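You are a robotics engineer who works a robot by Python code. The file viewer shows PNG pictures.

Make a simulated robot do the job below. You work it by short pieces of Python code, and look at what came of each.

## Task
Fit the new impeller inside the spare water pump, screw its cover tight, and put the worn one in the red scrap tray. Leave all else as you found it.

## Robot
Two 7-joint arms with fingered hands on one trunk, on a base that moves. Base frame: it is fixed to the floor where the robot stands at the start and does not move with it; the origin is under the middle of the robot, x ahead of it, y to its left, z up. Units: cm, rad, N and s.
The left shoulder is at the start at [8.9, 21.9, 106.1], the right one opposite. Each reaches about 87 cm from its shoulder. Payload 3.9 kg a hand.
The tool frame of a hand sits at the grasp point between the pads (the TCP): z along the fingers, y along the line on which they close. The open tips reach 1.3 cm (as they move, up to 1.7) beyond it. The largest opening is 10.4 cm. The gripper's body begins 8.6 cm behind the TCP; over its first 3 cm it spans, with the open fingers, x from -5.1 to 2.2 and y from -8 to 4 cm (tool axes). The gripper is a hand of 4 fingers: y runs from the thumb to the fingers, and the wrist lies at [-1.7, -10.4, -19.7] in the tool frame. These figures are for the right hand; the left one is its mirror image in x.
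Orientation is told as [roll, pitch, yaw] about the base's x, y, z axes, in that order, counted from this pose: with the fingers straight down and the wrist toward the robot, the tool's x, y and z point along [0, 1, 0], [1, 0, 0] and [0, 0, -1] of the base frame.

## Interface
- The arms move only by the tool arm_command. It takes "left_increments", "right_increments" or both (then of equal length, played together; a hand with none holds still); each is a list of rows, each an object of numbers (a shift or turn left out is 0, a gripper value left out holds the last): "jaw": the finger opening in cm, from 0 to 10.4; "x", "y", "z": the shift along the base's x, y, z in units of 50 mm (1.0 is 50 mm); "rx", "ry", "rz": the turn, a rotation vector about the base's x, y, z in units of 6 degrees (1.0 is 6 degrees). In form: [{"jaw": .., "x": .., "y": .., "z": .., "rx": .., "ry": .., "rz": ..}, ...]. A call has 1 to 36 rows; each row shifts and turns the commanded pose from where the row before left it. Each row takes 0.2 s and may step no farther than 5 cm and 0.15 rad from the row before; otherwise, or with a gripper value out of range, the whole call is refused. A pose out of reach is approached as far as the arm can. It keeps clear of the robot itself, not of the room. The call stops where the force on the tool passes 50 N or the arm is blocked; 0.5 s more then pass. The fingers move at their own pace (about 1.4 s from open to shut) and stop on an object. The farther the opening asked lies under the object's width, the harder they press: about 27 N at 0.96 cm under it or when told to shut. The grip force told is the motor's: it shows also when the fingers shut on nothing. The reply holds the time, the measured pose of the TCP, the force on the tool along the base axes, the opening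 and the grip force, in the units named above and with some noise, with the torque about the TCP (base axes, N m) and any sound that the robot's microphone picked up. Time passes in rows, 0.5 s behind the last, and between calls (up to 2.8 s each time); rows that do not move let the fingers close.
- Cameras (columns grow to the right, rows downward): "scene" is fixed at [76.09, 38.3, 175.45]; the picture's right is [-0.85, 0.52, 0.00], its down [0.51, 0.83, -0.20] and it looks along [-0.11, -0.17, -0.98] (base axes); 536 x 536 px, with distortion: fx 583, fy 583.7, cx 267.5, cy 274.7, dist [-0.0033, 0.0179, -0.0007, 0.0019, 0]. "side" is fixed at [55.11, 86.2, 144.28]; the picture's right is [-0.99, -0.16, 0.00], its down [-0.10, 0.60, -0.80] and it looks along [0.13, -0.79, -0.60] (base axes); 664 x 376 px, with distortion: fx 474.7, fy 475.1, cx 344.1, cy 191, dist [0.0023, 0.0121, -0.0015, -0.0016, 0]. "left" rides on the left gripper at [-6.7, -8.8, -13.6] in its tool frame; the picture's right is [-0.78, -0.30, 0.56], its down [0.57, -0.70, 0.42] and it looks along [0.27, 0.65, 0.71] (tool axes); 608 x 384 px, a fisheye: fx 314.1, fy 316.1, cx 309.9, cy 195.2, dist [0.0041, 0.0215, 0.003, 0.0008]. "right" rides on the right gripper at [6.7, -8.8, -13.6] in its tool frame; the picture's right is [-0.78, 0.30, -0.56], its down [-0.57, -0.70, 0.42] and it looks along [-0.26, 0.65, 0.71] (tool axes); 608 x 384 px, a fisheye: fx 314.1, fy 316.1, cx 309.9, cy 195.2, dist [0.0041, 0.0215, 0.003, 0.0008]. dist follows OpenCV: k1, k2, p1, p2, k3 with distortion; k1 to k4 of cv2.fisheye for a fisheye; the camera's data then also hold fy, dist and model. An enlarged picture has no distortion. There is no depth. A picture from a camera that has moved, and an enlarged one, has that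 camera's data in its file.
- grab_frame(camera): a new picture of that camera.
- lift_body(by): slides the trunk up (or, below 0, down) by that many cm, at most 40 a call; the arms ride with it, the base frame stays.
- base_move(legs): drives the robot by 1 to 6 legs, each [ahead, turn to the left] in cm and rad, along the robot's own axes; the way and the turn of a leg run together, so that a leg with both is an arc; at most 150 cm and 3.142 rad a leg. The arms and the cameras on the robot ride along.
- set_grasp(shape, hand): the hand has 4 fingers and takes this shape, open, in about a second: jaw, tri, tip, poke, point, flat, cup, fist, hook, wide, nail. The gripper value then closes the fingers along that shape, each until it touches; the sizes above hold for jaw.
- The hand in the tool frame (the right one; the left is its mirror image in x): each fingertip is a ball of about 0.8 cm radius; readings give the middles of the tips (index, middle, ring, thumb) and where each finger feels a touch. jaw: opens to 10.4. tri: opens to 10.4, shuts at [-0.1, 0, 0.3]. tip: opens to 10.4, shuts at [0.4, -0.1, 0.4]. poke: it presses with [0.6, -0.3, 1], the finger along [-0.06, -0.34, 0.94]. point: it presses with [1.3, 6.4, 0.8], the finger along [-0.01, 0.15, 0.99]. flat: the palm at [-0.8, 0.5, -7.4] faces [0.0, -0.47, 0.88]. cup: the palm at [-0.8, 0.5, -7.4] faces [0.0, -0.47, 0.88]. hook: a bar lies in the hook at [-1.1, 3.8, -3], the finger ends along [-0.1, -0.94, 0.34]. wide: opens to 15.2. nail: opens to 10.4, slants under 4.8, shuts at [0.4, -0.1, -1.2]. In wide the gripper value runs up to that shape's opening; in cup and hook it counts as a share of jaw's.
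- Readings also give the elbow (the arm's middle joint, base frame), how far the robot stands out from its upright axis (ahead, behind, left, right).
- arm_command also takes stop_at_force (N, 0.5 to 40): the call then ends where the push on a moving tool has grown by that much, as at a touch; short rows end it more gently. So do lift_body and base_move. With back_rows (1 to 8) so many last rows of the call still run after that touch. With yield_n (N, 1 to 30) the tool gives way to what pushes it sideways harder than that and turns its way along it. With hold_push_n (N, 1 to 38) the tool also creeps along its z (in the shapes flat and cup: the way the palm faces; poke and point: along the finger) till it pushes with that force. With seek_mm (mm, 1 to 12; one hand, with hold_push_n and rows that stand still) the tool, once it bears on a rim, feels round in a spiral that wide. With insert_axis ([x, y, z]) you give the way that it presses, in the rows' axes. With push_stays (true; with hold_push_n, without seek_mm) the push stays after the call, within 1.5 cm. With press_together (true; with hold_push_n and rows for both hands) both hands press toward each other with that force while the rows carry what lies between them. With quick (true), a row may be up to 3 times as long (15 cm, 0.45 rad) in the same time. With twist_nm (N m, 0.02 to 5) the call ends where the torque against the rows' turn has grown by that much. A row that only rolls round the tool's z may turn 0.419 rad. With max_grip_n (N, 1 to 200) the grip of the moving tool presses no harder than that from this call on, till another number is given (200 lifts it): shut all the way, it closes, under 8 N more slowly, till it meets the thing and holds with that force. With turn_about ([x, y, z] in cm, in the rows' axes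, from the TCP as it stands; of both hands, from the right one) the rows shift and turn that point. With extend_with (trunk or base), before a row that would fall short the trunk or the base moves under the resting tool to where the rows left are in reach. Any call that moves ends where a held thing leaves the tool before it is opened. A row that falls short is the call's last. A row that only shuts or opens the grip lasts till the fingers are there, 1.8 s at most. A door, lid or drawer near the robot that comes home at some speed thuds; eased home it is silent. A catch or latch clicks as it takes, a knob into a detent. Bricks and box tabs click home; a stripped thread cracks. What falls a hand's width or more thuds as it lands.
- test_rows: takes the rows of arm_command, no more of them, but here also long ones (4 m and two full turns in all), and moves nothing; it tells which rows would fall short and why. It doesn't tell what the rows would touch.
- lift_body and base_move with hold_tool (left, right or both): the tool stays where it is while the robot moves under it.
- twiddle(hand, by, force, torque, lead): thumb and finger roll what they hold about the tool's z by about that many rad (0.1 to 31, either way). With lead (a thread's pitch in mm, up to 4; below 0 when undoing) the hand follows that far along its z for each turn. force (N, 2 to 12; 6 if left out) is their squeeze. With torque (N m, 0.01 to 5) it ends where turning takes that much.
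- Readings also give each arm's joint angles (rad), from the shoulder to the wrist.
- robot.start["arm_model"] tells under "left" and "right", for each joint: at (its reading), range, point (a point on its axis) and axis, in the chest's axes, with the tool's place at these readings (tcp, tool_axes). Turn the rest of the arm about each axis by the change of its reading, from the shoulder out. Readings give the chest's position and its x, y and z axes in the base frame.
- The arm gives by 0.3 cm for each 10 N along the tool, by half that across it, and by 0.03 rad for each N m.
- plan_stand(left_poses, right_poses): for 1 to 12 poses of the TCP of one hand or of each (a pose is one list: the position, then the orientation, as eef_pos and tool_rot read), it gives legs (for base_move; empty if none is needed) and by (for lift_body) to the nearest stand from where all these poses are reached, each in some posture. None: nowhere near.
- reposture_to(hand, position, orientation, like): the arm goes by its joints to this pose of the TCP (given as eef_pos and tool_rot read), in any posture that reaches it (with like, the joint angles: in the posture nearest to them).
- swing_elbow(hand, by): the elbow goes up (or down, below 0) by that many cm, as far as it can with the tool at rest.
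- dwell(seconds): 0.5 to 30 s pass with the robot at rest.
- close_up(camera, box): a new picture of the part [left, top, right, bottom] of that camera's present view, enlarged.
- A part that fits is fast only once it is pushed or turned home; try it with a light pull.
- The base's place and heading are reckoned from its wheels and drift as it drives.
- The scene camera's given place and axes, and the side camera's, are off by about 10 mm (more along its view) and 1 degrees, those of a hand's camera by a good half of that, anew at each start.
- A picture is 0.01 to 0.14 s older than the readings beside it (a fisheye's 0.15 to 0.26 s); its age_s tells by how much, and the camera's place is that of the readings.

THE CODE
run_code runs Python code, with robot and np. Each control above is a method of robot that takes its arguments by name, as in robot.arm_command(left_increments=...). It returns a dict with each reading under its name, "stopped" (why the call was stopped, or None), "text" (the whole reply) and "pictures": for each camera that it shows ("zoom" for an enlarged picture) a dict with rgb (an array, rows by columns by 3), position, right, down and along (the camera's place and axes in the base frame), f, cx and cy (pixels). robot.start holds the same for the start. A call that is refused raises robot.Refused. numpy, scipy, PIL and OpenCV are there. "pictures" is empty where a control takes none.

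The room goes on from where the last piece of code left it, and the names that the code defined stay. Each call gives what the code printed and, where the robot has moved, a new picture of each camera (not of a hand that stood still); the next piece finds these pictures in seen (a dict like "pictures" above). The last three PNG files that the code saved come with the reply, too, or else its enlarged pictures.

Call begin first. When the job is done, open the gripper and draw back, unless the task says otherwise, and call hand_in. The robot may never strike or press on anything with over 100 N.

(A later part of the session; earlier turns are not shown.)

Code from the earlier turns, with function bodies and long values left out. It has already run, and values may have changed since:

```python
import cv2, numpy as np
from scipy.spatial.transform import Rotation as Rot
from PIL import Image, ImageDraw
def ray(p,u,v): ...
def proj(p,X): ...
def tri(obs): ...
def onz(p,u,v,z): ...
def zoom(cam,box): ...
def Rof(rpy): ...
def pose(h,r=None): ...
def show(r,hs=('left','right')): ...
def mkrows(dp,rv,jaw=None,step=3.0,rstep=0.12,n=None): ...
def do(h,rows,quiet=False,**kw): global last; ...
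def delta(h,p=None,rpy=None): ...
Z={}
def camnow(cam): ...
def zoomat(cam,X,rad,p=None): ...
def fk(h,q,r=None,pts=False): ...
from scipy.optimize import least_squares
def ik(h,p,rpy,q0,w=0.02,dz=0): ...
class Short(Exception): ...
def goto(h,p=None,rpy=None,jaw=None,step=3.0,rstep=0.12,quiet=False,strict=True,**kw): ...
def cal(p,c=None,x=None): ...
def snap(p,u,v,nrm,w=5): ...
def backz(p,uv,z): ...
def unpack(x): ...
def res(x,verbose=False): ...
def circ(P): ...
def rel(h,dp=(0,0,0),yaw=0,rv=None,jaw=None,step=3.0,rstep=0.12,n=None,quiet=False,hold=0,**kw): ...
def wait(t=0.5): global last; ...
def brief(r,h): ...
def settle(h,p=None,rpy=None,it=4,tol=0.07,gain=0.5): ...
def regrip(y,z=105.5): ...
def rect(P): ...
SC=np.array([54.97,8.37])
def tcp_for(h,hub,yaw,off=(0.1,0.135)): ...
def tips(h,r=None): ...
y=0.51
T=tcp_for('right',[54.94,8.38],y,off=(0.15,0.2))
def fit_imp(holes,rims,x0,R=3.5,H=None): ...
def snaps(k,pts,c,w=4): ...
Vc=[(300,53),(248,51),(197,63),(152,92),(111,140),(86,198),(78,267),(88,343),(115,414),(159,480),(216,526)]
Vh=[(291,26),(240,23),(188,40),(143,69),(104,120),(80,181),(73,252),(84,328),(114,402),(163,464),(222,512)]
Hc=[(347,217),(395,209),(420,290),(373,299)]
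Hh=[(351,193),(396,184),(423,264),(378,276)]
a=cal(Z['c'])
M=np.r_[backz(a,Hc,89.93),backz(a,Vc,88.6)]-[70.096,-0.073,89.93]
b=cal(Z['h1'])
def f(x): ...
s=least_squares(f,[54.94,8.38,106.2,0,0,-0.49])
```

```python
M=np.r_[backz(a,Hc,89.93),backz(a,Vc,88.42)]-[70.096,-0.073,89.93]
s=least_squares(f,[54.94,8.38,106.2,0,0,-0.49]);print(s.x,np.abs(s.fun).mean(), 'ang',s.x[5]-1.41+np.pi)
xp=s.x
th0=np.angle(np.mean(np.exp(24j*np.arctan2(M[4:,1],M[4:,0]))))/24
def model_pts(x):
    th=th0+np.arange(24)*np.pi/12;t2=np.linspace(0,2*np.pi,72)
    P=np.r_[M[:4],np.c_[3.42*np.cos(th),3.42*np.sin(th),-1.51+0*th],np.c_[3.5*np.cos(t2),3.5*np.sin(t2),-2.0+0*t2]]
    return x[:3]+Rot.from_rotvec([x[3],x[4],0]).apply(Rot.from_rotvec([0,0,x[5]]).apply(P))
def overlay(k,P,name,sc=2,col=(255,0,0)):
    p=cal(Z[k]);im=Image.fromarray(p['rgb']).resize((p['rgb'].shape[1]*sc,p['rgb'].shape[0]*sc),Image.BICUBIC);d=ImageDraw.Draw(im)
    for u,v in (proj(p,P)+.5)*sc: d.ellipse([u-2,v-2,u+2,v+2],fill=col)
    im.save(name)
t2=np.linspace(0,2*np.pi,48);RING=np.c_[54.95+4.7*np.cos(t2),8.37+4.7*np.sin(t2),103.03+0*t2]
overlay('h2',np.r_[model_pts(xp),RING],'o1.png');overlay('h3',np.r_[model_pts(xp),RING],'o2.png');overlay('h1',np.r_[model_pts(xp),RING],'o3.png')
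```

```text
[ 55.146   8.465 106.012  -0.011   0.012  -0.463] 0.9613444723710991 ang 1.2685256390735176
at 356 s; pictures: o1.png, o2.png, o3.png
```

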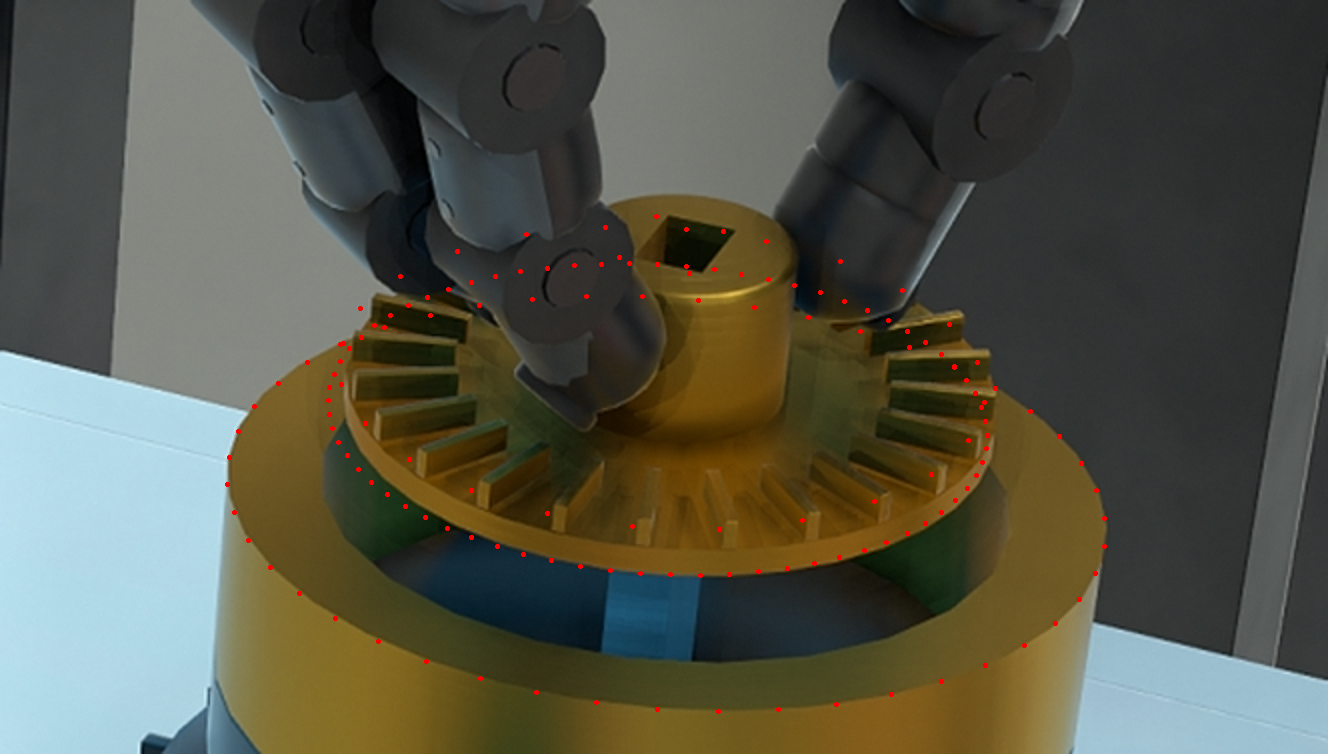

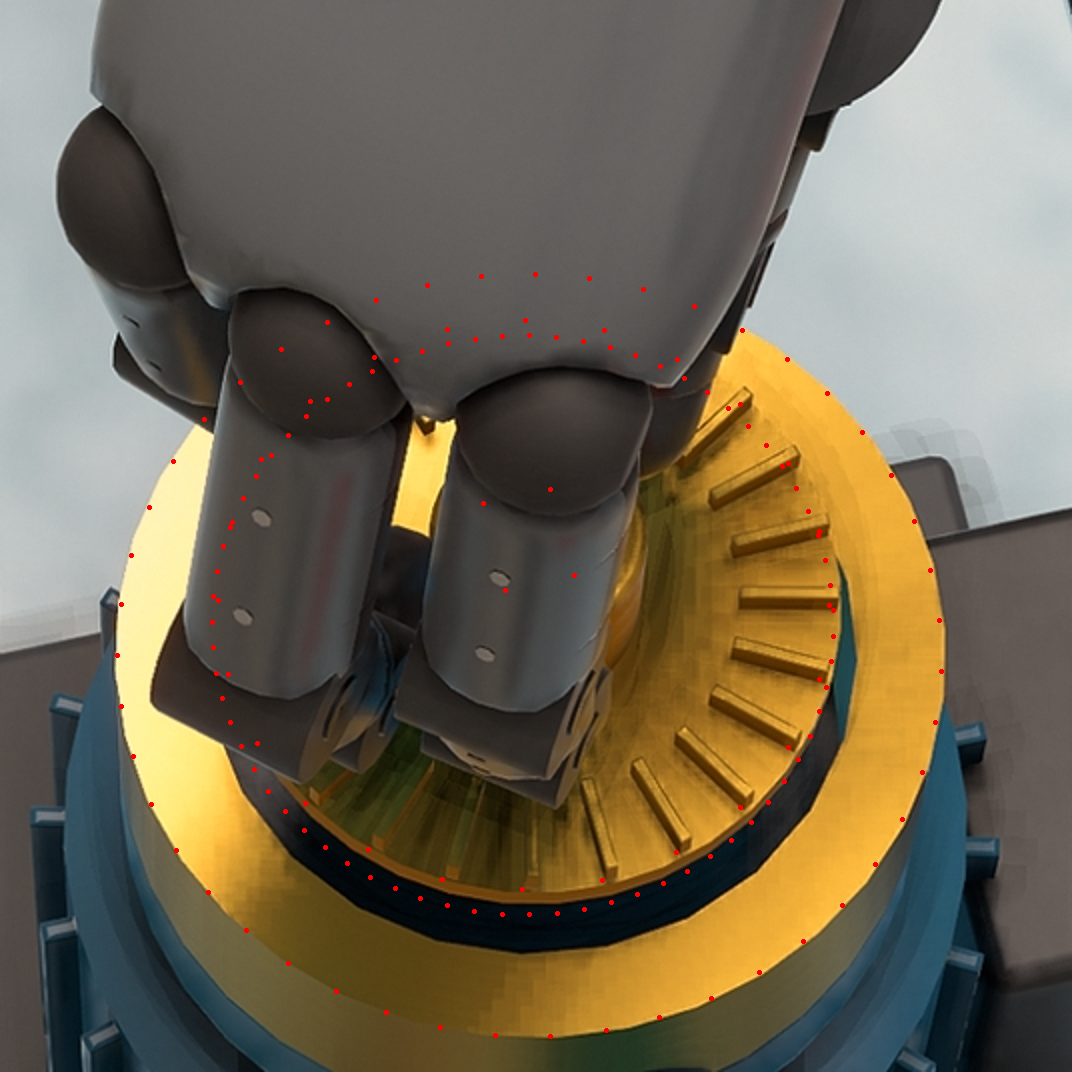

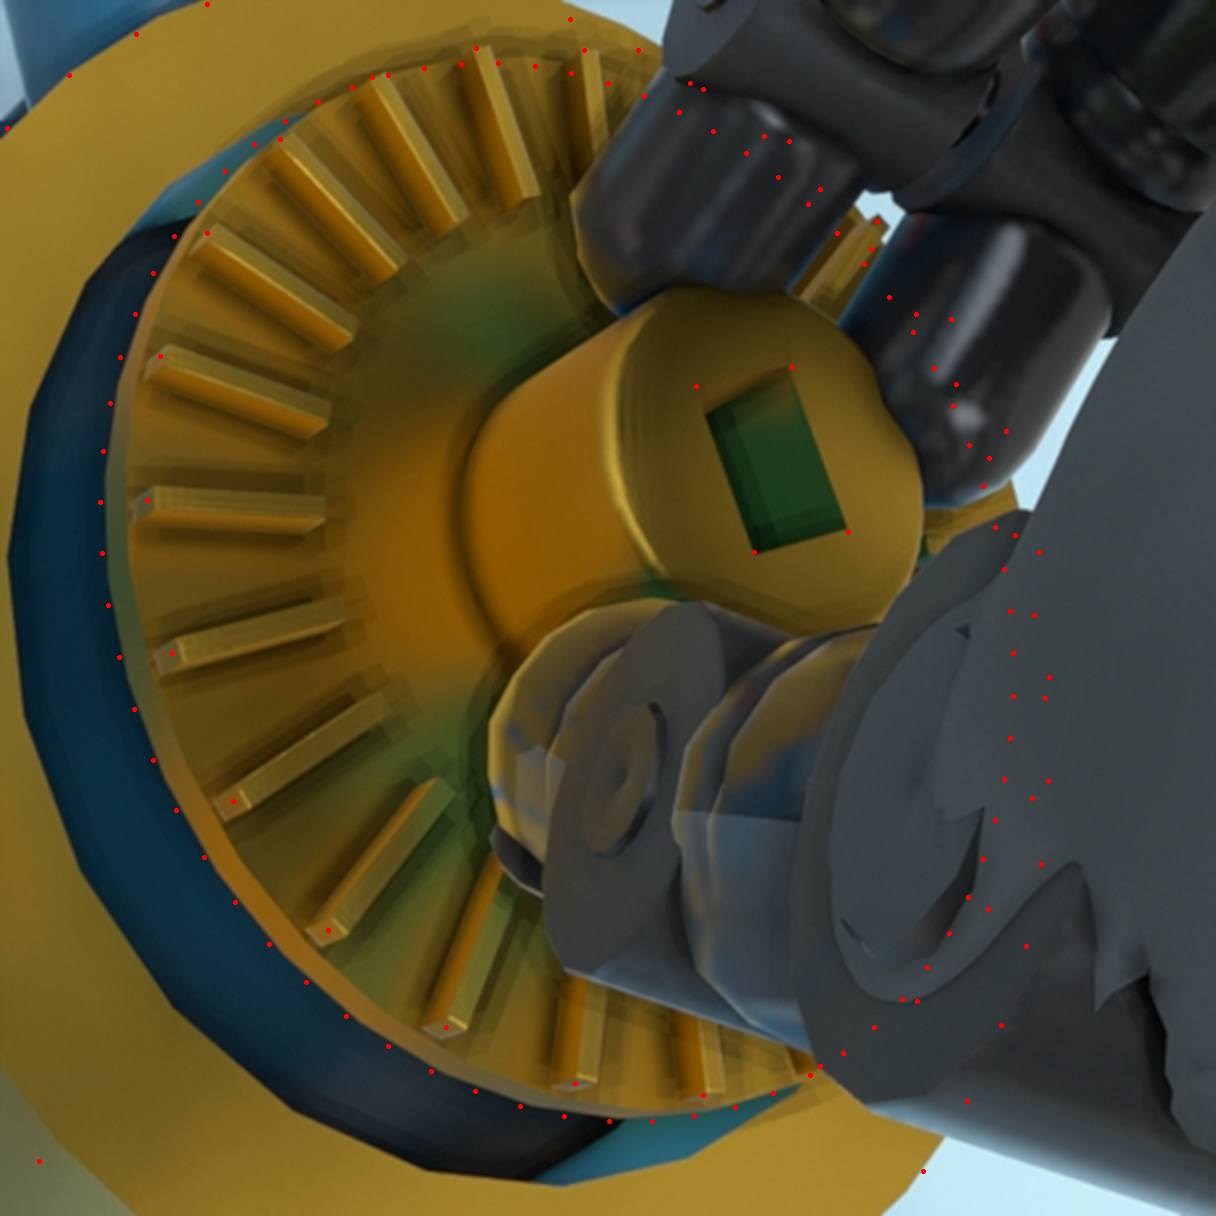

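```python
r=rel('right',[-0.12,0.0,-0.75],rv=np.array([0.025,0,-0.025]),n=5,hold=2,stop_at_force=3)
Z['h2']=zoom('side',[383,85,445,130]);Z['h2']['cam']='side'
r=rel('right',[0,0,-1.0],step=0.08,stop_at_force=3);print(r['right_fingertips'])
Z['h1']=zoomat('right',[*SC,103.6],4)
Z['h3']=zoom('side',[383,85,445,130]);Z['h3']['cam']='side'
```

```text
t 358.0 stopped: None
  right pos [54.65, 8.41, 105.27] rot [0.024, -0.008, 0.485] F [0.1, -0.2, -2.3] T [-0.01, 0.04, -0.01] w 1.89 g 12.1
     q [1.679, 0.757, -1.052, 1.85, 1.337, -1.407, 1.009] elbow [35.82, -30.14, 114.02]
   right_touch [[0.58, 1.26, 0.42], [-0.68, 1.25, 0.31], None, [-0.06, -1.17, 0.41]]
t 360.9 stopped: None
  right pos [54.62, 8.26, 104.34] rot [0.022, -0.008, 0.485] F [1.7, 0.5, -1.7] T [0.0, -0.02, -0.03] w 1.83 g 11.8
     q [1.662, 0.761, -1.061, 1.868, 1.316, -1.395, 1.019] elbow [35.86, -30.5, 113.62]
   right_touch [[0.61, 1.18, 0.38], [-0.75, 1.27, 0.41], None, [0.01, -1.09, 0.29]]
[[0.8, 1.69, 0.43], [-1.17, 1.65, 0.33], [-3.01, -0.5, -6.4], [0.02, -1.7, 0.3]]
at 361 s; pictures: scene, right, side, 404_zoom.png, 407_zoom.png, 408_zoom.png
```

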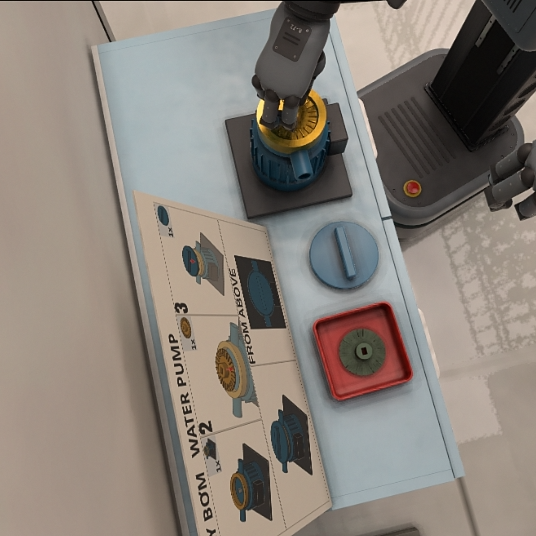

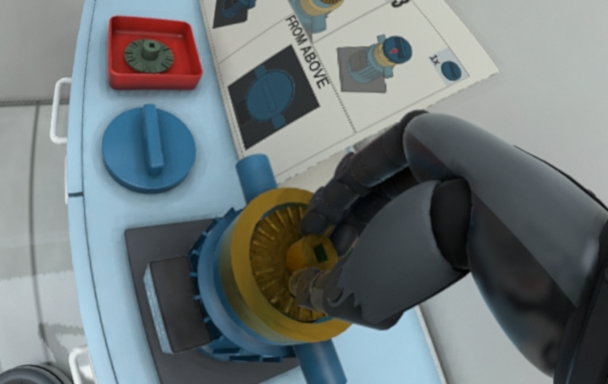

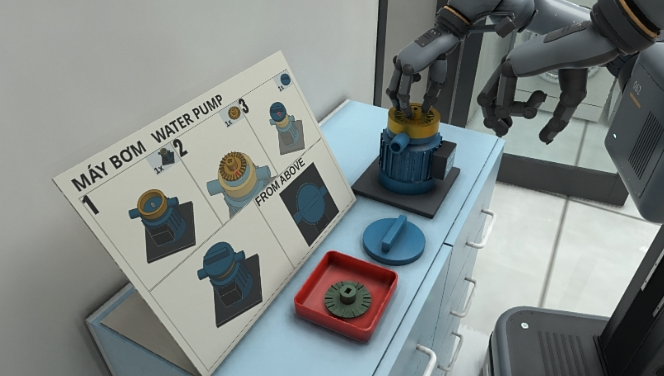

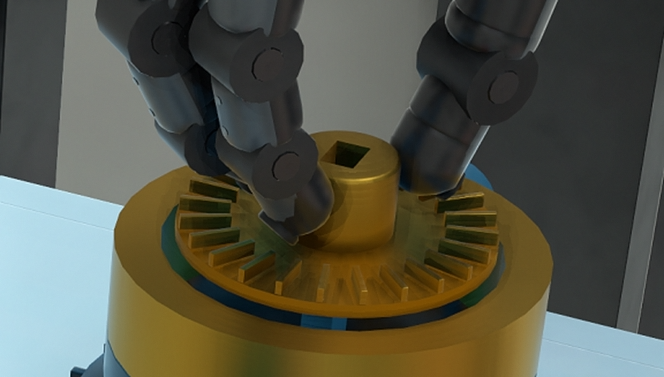

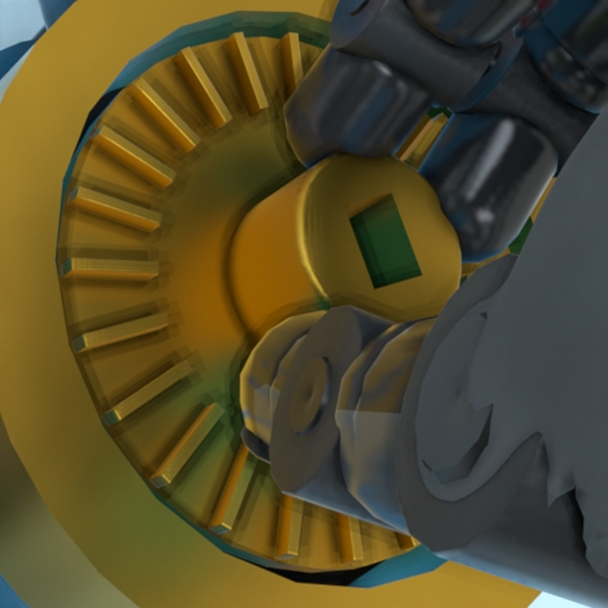

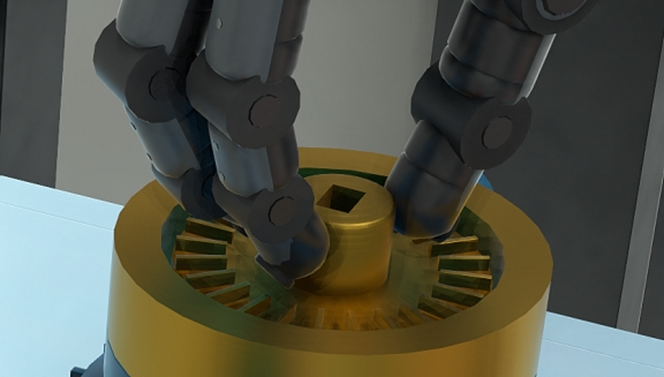

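```python
r=rel('right',[0.04,0.03,-1.3],step=0.08,stop_at_force=3.5);print(r['right_fingertips'])
Z['h1']=zoomat('right',[*SC,102.6],4)
Z['h3']=zoom('side',[383,85,445,130]);Z['h3']['cam']='side'
```

```text
t 364.6 stopped: None
  right pos [54.7, 8.39, 103.12] rot [0.024, -0.008, 0.485] F [0.1, -0.1, -0.6] T [0.0, -0.02, 0.0] w 1.82 g 12.0
     q [1.641, 0.759, -1.075, 1.881, 1.293, -1.381, 1.03] elbow [35.71, -30.82, 112.95]
   right_touch [[0.55, 1.24, 0.41], [-0.72, 1.21, 0.25], None, [-0.12, -1.12, 0.34]]
[[0.8, 1.69, 0.43], [-1.17, 1.65, 0.33], [-3.01, -0.5, -6.4], [0.02, -1.7, 0.3]]
at 365 s; pictures: scene, right, side, 412_zoom.png, 413_zoom.png
```

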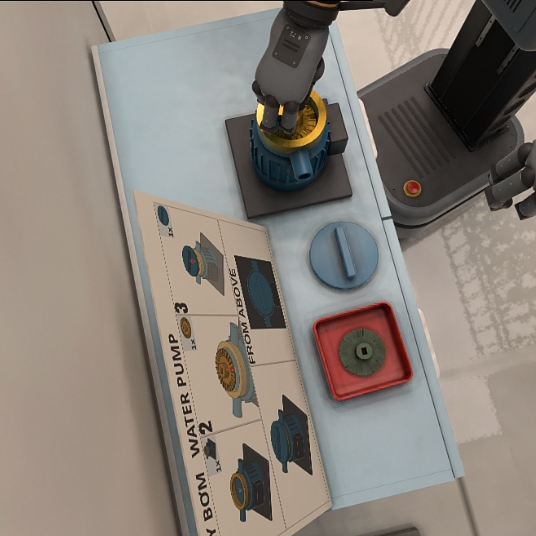

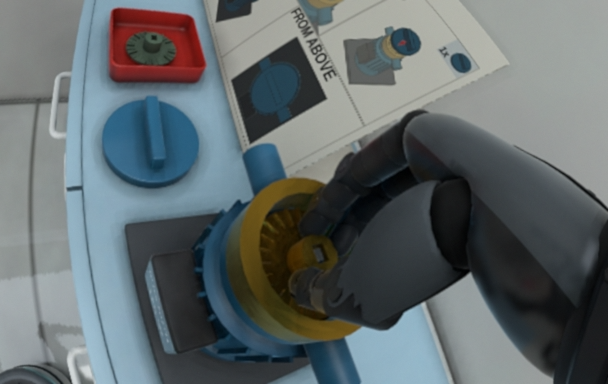

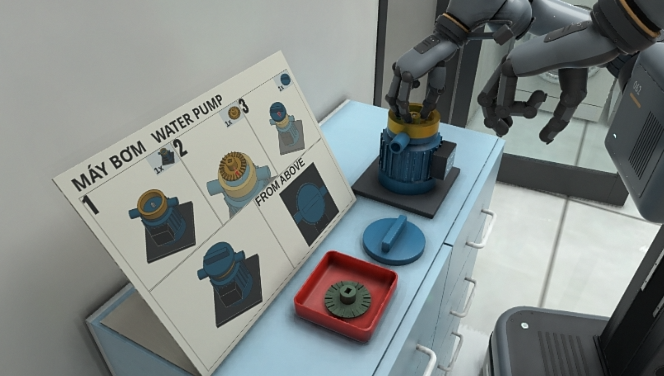

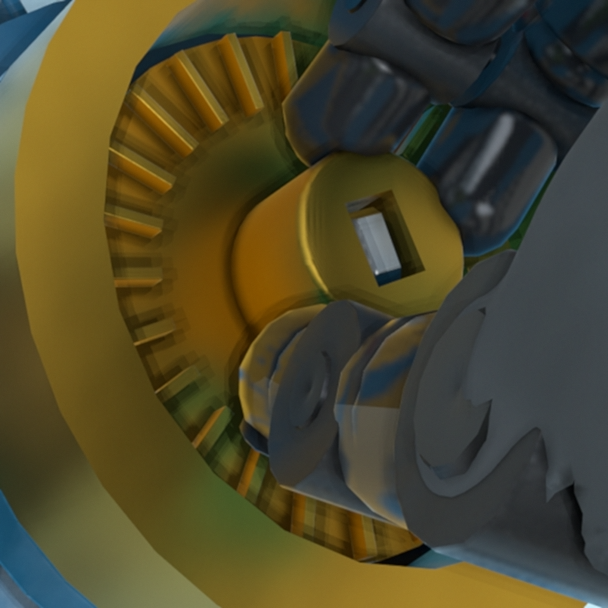

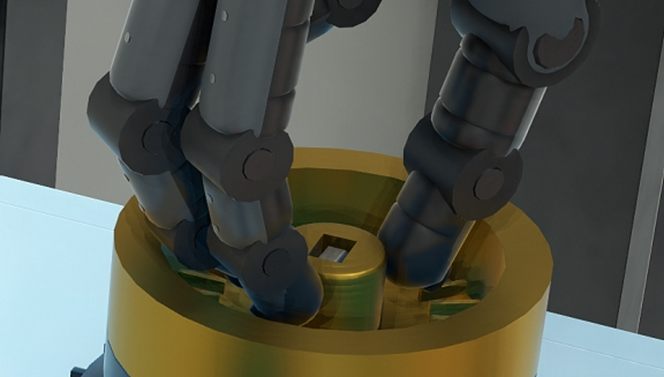

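```python
r=rel('right',[0,0,-0.5],step=0.06,stop_at_force=4);print(r['right_fingertips'])
r=do('right',[{'jaw':2.45},{},{}]);print(r['right_fingertips'])
r=rel('right',[0,0,2.0],step=0.25)
r=rel('right',[0,0,3.0],step=1.0,quiet=True)
Z['h1']=zoomat('right',[*SC,102.6],4)
Z['w3']=zoom('side',[385,95,445,140]);Z['w3']['cam']='side'
```

```text
t 365.9 stopped: stopped in row 4 (right hand): the force on the tool changed by as much as was asked; the commanded pose now lies on the row's line, as far along as the tool got
  right pos [54.68, 8.39, 103.07] rot [0.022, -0.011, 0.484] F [-0.5, -0.5, -1.3] T [0.02, 0.0, 0.0] w 1.87 g 11.6
     q [1.639, 0.761, -1.075, 1.887, 1.286, -1.381, 1.035] elbow [35.68, -30.69, 112.59]
   right_touch [[0.55, 1.19, 0.43], [-0.74, 1.19, 0.28], None, [-0.1, -1.03, 0.32]]
[[0.8, 1.69, 0.43], [-1.17, 1.65, 0.33], [-3.01, -0.5, -6.4], [0.02, -1.7, 0.3]]
t 367.5 stopped: None
  right pos [54.62, 8.37, 103.2] rot [0.022, -0.012, 0.484] F [-2.3, -1.0, 1.5] T [-0.02, -0.06, -0.02] w 2.33 g 0.1
     q [1.639, 0.763, -1.075, 1.888, 1.285, -1.379, 1.035] elbow [35.79, -30.92, 112.51]
   right_touch [None, [-1.53, 3.77, -0.04], None, None]
[[0.92, 1.95, 0.39], [-1.09, 1.93, 0.24], [-3.01, -0.5, -6.4], [0.03, -1.88, 0.27]]
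t 369.4 stopped: None
  right pos [54.59, 8.37, 105.14] rot [0.022, -0.011, 0.484] F [-1.4, -0.1, 1.0] T [0.01, 0.02, -0.03] w 2.4 g 0.0
     q [1.669, 0.754, -1.047, 1.855, 1.321, -1.408, 1.016] elbow [35.55, -30.27, 113.72]
at 370 s; pictures: scene, right, side, 420_zoom.png, 421_zoom.png
```

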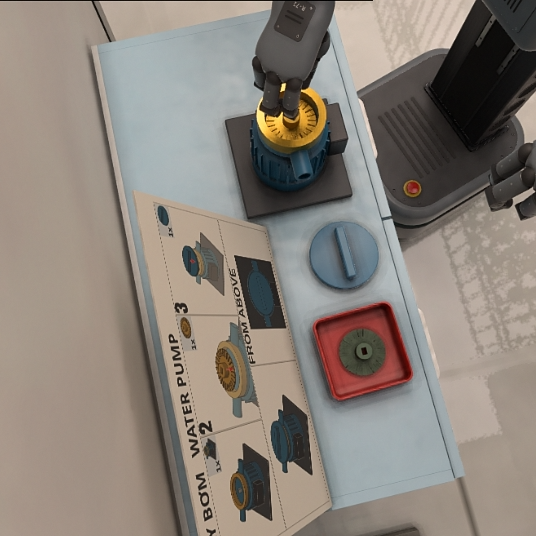

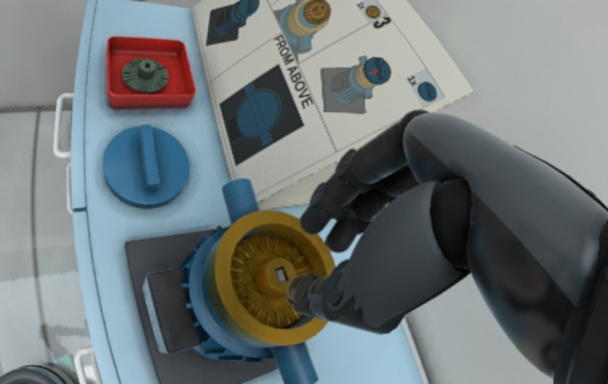

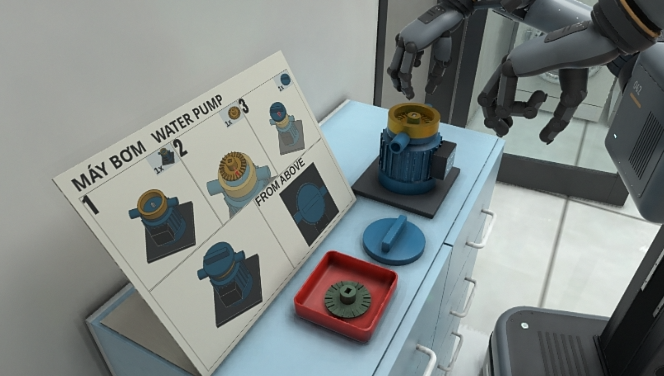

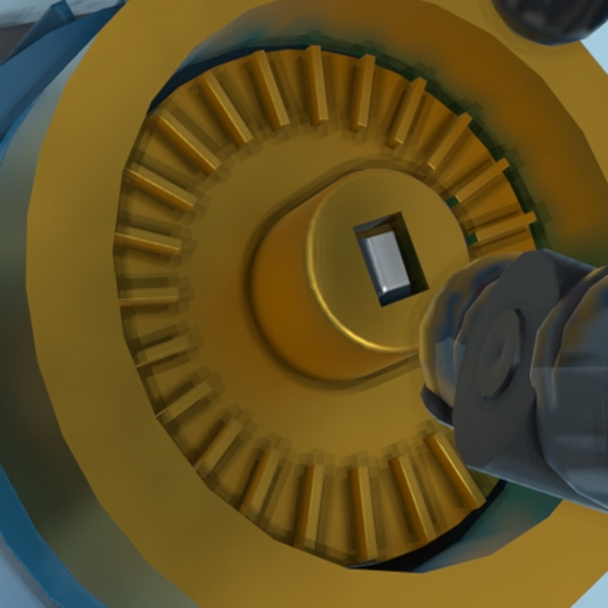

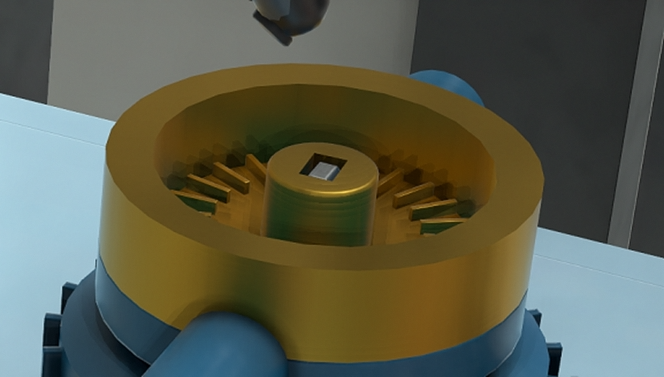

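```python
r=goto('right',[55,2,114],[0,0,0.6],quiet=True)
r=goto('right',[52,-17,115],[0,0,0.7],quiet=True)
r=robot.set_grasp(shape='jaw',hand='right');last=r
r=robot.set_grasp(shape='jaw',hand='left');last=r
Z['k0']=zoom('scene',[298,211,388,301]);Z['k0']['cam']='scene'
r=goto('left',[55.9,26.4,108],[0,0,-0.3],jaw=4.0,quiet=True,max_grip_n=200)
r=goto('left',[55.9,26.4,97],[0,0,-0.3],step=2,quiet=True)
wait(0.5)
Z['k1']=zoomat('left',[55.9,26.4,89.5],6.5)
```

```text
at 383 s; pictures: scene, right, left, side, 427_zoom.png, 432_zoom.png
```

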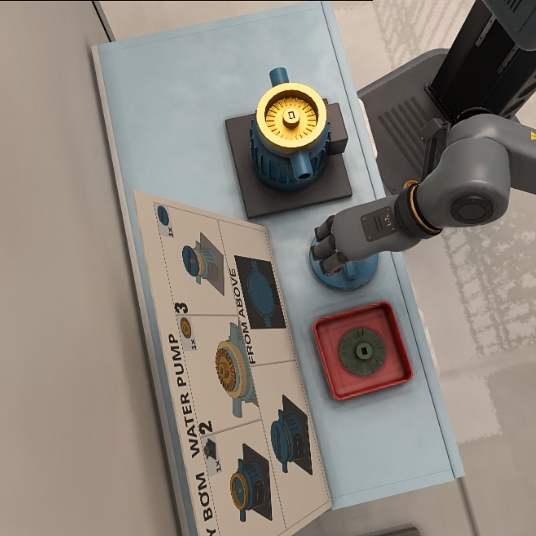

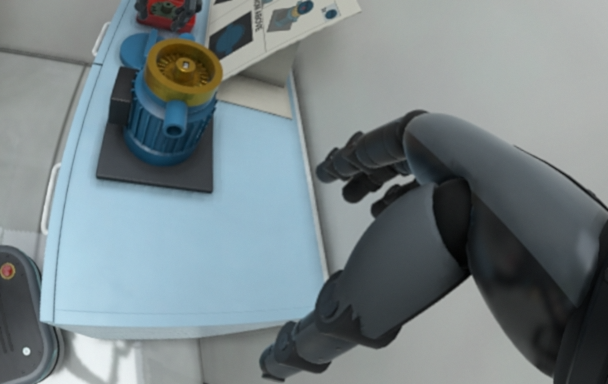

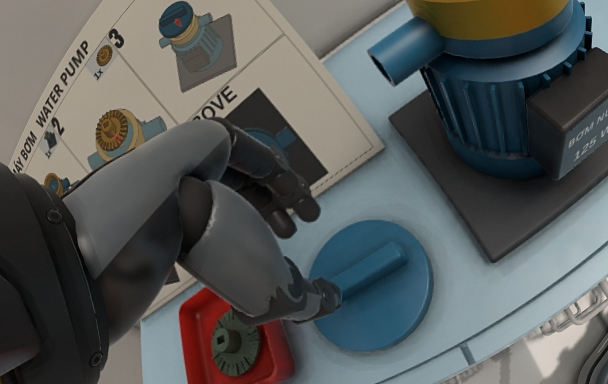

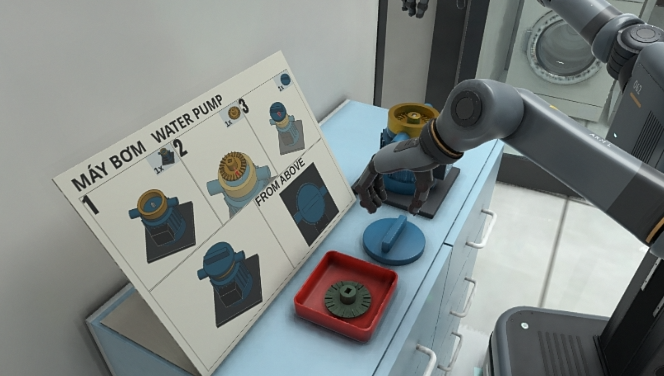

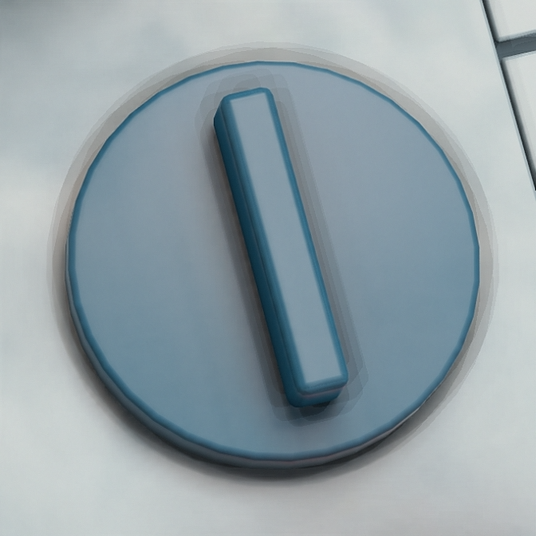

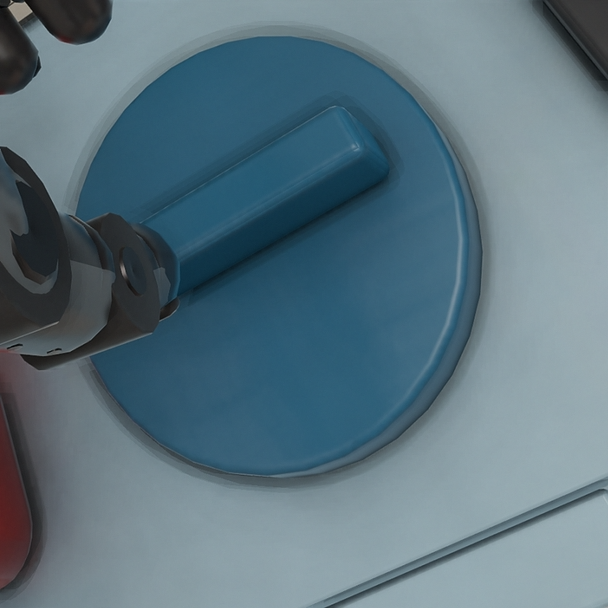

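```python
k0=snaps('k0',[(72,225),(105,145),(170,85),(275,61),(380,92),(450,160),(479,260)],[275,262])
k1=snaps('k1',[(80,195),(120,115),(190,57),(280,36),(350,55),(410,95),(110,392),(170,452)],[270,255])
for z in(88.8,89.0,89.2,89.4):
    print(z,circ(backz(cal(Z['k0']),k0,z)),circ(backz(cal(Z['k1']),k1,z)))
P=backz(cal(Z['k0']),[(247,91),(322,389)],91.2);print(P,P.mean(0),np.arctan2(*(P[1]-P[0])[[1,0]]))
```

```text
88.8 (array([56.06, 26.56]), np.float64(5.320256872950792)) (array([56.229, 26.486]), np.float64(5.389473917948136))
89.0 (array([56.107, 26.588]), np.float64(5.308122824583998)) (array([56.129, 26.451]), np.float64(5.340909962131467))
89.2 (array([56.153, 26.615]), np.float64(5.295988776217921)) (array([56.029, 26.416]), np.float64(5.292346006315284))
89.4 (array([56.2  , 26.642]), np.float64(5.283854727851212)) (array([55.929, 26.381]), np.float64(5.2437820504987425))
[[54.815 22.855 91.2  ]
 [57.378 30.341 91.2  ]] [56.096 26.598 91.2  ] 1.240875546246506
at 383 s; pictures: none, as the robot has not moved
```

```python
KC=[56.05,26.45]
r=goto('left',[*KC,93.5],[0,0,-0.33],step=1.0,quiet=True)
settle('left',[*KC,93.5],[0,0,-0.33],it=2)
r=rel('left',[0,0,-2.45],step=0.3,quiet=True,stop_at_force=3)
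settle('left',[*KC,91.05],[0,0,-0.33])
r=do('left',[{'jaw':2.2},{},{'jaw':0.0},{},{}],max_grip_n=200);print(r['left_fingertips'])
Z['k2']=zoomat('left',[*KC,89.5],6.5)
r=rel('left',[0,0,3],step=0.5,hold=3,quiet=True);print(r.get('left_mean force'))
r=goto('left',[56,26.4,110],[0,0,-0.33],step=2,quiet=True)
r=goto('left',[54.95,8.37,110],[0,0,-0.33],step=2,quiet=True)
r=rel('left',[0,0,-2.5],step=0.5,quiet=True,stop_at_force=4)
settle('left',[54.95,8.37,107.5],[0,0,-0.33])
Z['k3']=zoomat('left',[*SC,105.7],6.5)
Z['k4']=zoom('side',[375,85,455,145]);Z['k4']['cam']='side'
Z['k5']=zoom('scene',[242,60,342,160]);Z['k5']['cam']='scene'
```

```text
settled left [56.01 26.51 93.46] [ 0.001  0.001 -0.327]
settled left [55.99 26.45 91.05] [ 0.001  0.001 -0.327]
t 398.5 stopped: None
  left pos [55.96, 26.44, 91.05] rot [-0.001, -0.001, -0.329] F [-0.9, 0.2, 0.4] T [-0.05, -0.01, -0.04] w 0.63 g 27.3
     q [0.789, 1.609, -0.679, 2.183, 1.374, -1.0, 0.569] elbow [16.76, 49.89, 108.37]
   left_touch [[-0.78, 0.61, 0.36], [1.1, 0.54, 0.42], [3.02, 0.53, -0.03], [-0.03, -0.83, 0.41]]
[[-0.81, 1.08, 0.38], [1.07, 1.16, 0.34], [2.99, 1.06, -0.02], [-0.05, -1.34, 0.27]]
[-0.42, -0.02, -3.22]
settled left [ 54.93   8.4  107.59] [ 0.003  0.    -0.328]
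at 420 s; pictures: scene, left, side, 459_zoom.png, 460_zoom.png, 461_zoom.png
```

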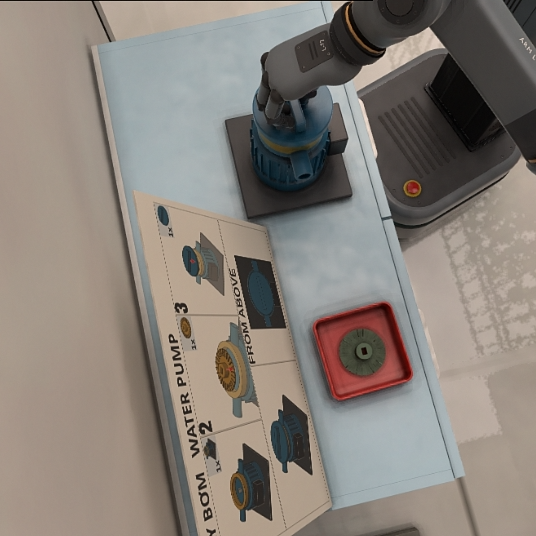

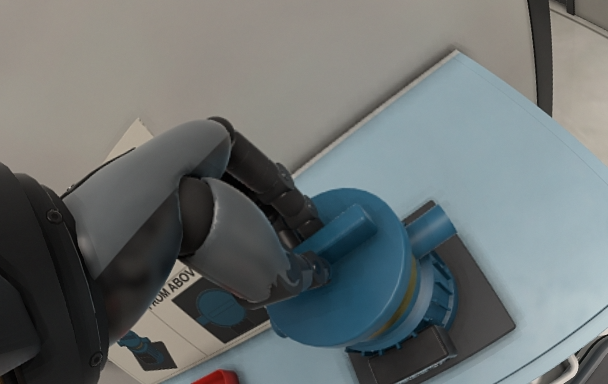

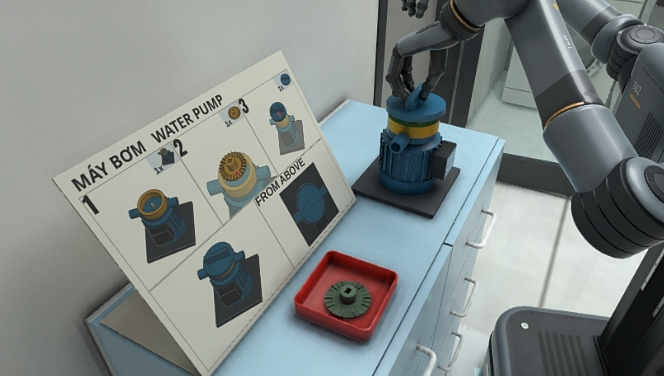

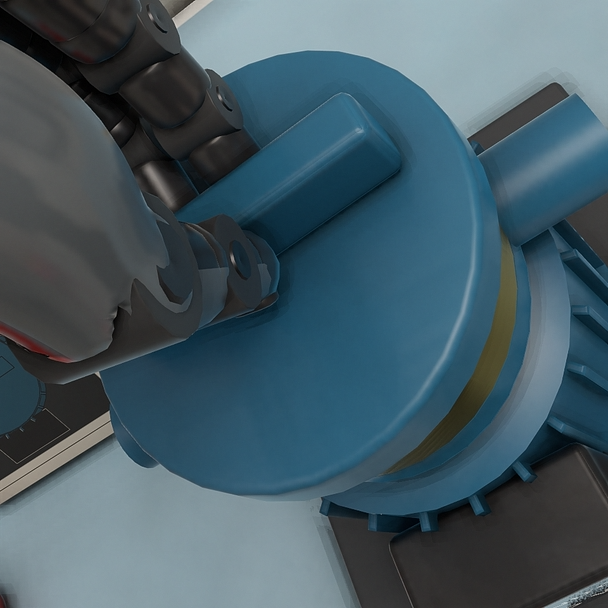

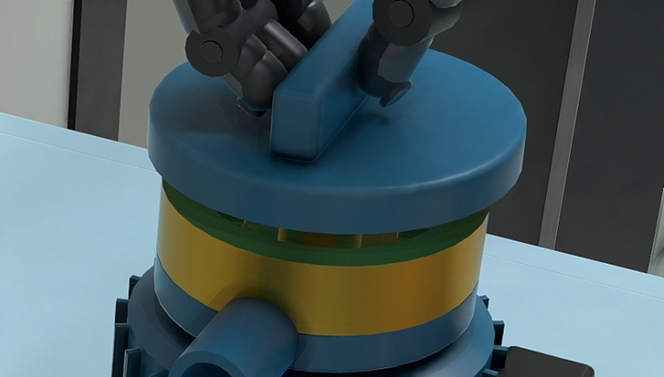

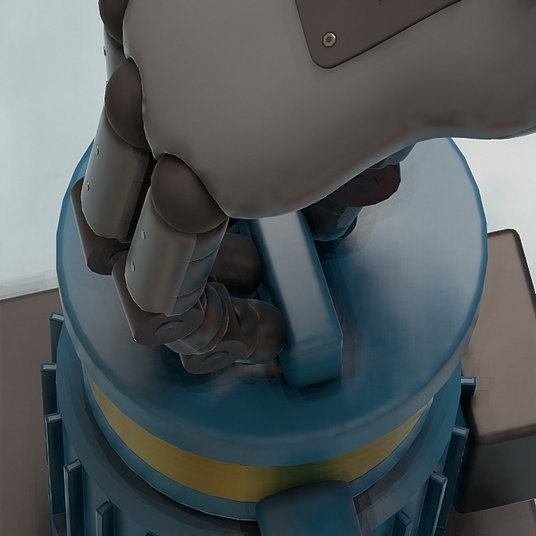

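```python
def fit_cov(tops,bots,x0):
    def f(x):
        c=x[:3];Rm=Rot.from_rotvec([x[3],x[4],0]).as_matrix();n=Rm[:,2];out=[]
        def onpl(p,uv,c0):
            uv=np.array(uv,float);d=np.outer((uv[:,0]-p['cx'])/p['f'],p['right'])+np.outer((uv[:,1]-p['cy'])/p['f'],p['down'])+p['along']
            t=((c0-p['position'])@n)/(d@n);return (p['position']+d*t[:,None]-c0)@Rm
        for k,uv in tops.items(): out.append(np.hypot(*onpl(cal(Z[k]),uv,c)[:,:2].T)-5.29)
        for k,uv in bots.items(): out.append(np.hypot(*onpl(cal(Z[k]),uv,c-n*x[5])[:,:2].T)-5.29)
        return np.concatenate(out)
    s=least_squares(f,x0,loss='soft_l1',f_scale=0.03);print('res',s.fun);print(s.x);return s.x
x=fit_cov({'k3':snaps('k3',[(230,75),(300,51),(380,63),(440,105),(105,385),(150,455),(220,490)],[290,275]),
 'k4':snaps('k4',[(154,92),(180,65),(450,55),(500,80),(522,106)],[337,130]),
 'k5':snaps('k5',[(57,250),(70,190),(460,155),(487,240)],[272,240])},
 {'k3':snaps('k3',[(498,260),(470,380),(400,462),(335,492)],[290,275]),
  'k4':snaps('k4',[(156,172),(200,208),(270,229),(350,234),(430,226),(490,203),(517,180)],[337,50]),
  'k5':snaps('k5',[(90,370),(160,437),(270,467),(380,440),(440,390)],[272,240])},[54.95,8.37,105.7,0,0,1.3])
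```

```text
res [-0.046 -0.065 -0.054 -0.025  0.027  0.019  0.007 -0.024  0.011  0.039 -0.015 -0.034  0.084  0.106 -0.001 -0.049 -0.011  0.008  0.01   0.022 -0.006
  0.012 -0.002 -0.01   0.036  0.001 -0.006  0.029 -0.024 -0.079 -0.085 -0.078]
[ 54.861   8.46  105.439   0.033   0.027   1.177]
at 420 s; pictures: none, as the robot has not moved
```

```python
def rewarp(p,q):
    s=q['f']/p['f'];A=np.array([[s,0,q['cx']-s*p['cx']],[0,s,q['cy']-s*p['cy']]])
    return cv2.warpAffine(p['rgb'],A,q['rgb'].shape[1::-1],flags=cv2.INTER_CUBIC)
A_=rewarp(Z['k2'],Z['k3']);B_=Z['k3']['rgb']
ga=cv2.cvtColor(A_,cv2.COLOR_RGB2GRAY);e=cv2.Canny(cv2.GaussianBlur(A_,(0,0),1.0),15,40)
O=B_.copy();O[e>0]=(255,0,0)
Image.fromarray(np.hstack([A_,O])).save('o1.png')
th=np.linspace(0,2*np.pi,60);C0=np.c_[5.29*np.cos(th),5.29*np.sin(th),0*th]
lv=np.array([54.87,8.42,105.5]);
overlay('k4',np.r_[C0+lv,C0+lv-[0,0,1.18],RING],'o2.png')
```

```text
at 420 s; pictures: o1.png, o2.png
```

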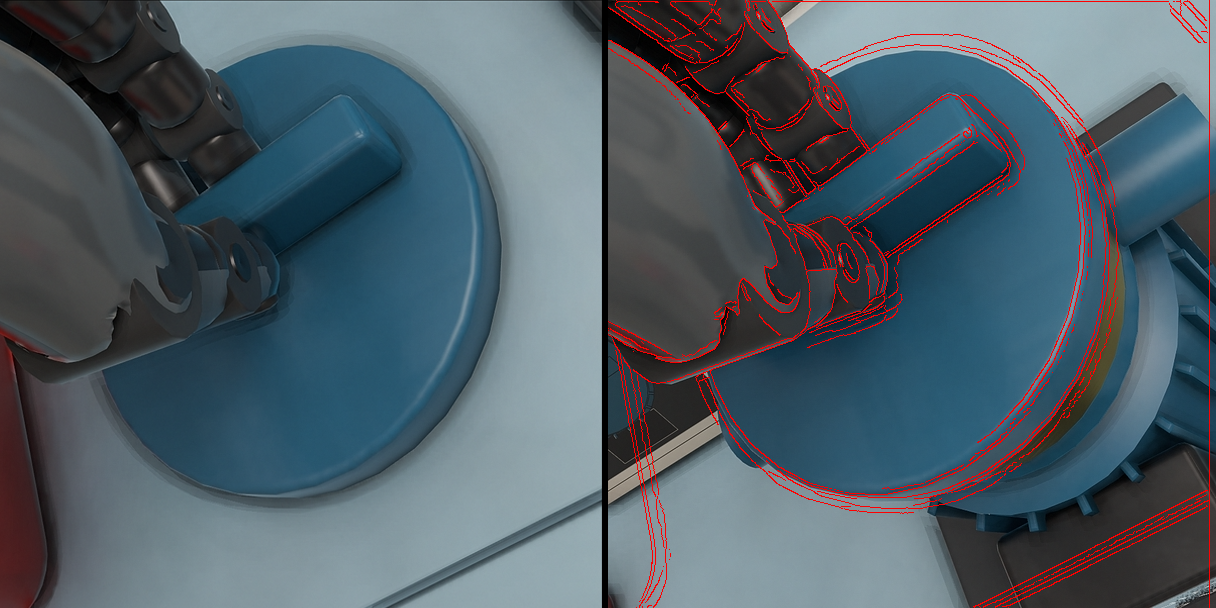

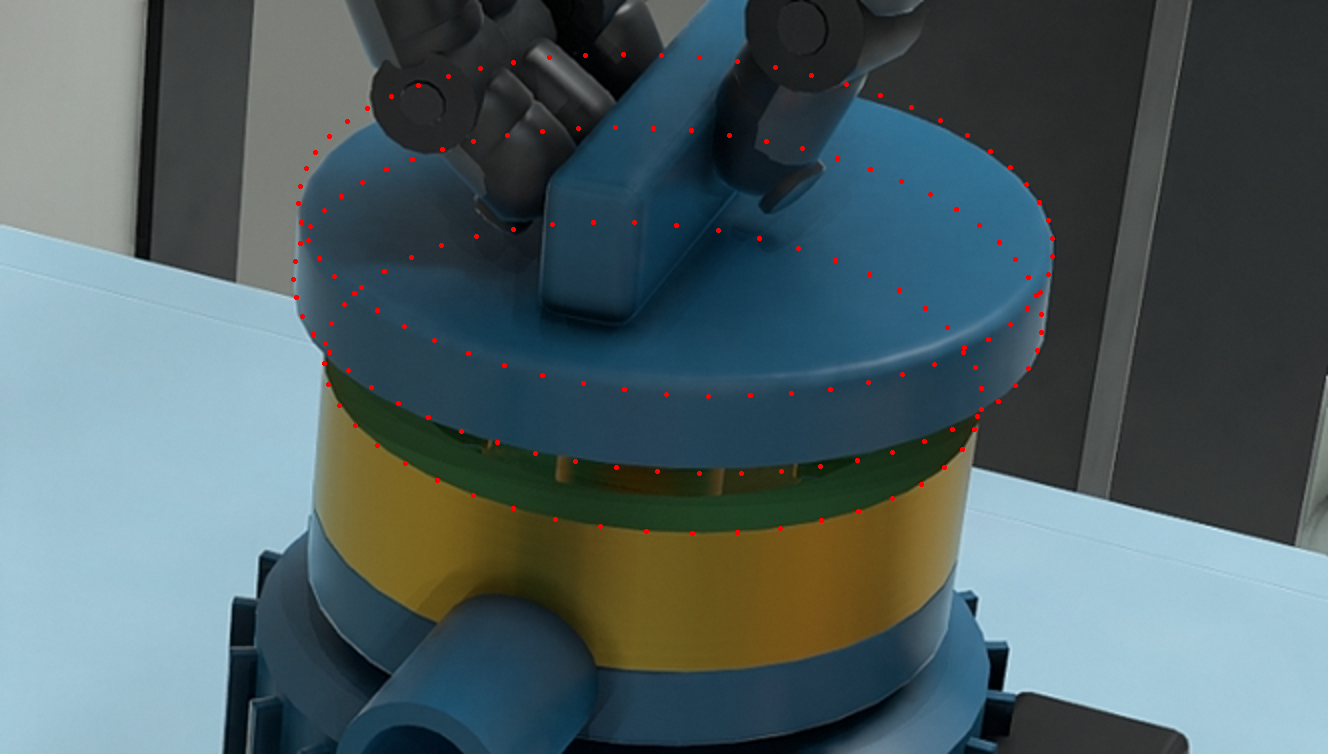

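```python
r=rel('left',[0.03,-0.02,-0.3],rv=np.array([-0.025,-0.025,0]),n=3,hold=2)
r=rel('left',[0,0,-2.0],step=0.08,stop_at_force=5);print(r['left_fingertips'])
r=wait(0.5);print(r['left_mean force'])
Z['k3']=zoomat('left',[*SC,104.3],6.5)
Z['k4']=zoom('side',[370,85,460,155]);Z['k4']['cam']='side'
Z['k5']=zoom('scene',[242,60,342,160]);Z['k5']['cam']='scene'
```

```text
t 422.8 stopped: None
  left pos [54.83, 8.43, 107.21] rot [-0.013, -0.029, -0.329] F [-0.7, 0.5, -3.0] T [0.0, 0.02, -0.02] w 0.61 g 26.8
     q [1.407, 1.141, -0.77, 2.084, 1.377, -1.515, 0.92] elbow [29.78, 41.24, 110.99]
   left_touch [[-0.79, 0.69, 0.41], [1.07, 0.69, 0.26], [3.01, 0.44, 0.01], [0.06, -0.83, 0.27]]
t 427.4 stopped: stopped in row 19 (left hand): the force on the tool changed by as much as was asked; the commanded pose now lies on the row's line, as far along as the tool got
  left pos [55.04, 8.35, 106.02] rot [-0.013, -0.029, -0.329] F [-0.5, 1.1, -2.2] T [-0.02, 0.01, 0.01] w 0.62 g 26.9
     q [1.382, 1.145, -0.777, 2.1, 1.358, -1.497, 0.925] elbow [29.85, 41.77, 110.38]
   left_touch [[-0.75, 0.62, 0.39], [1.09, 0.57, 0.26], [3.04, 0.56, 0.06], [-0.02, -0.78, 0.32]]
[[-0.86, 1.1, 0.4], [1.03, 1.11, 0.31], [3.02, 0.99, -0.04], [-0.01, -1.29, 0.3]]
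[-0.26, 1.17, -2.11]
at 431 s; pictures: scene, left, side, 467_zoom.png, 468_zoom.png, 469_zoom.png
```

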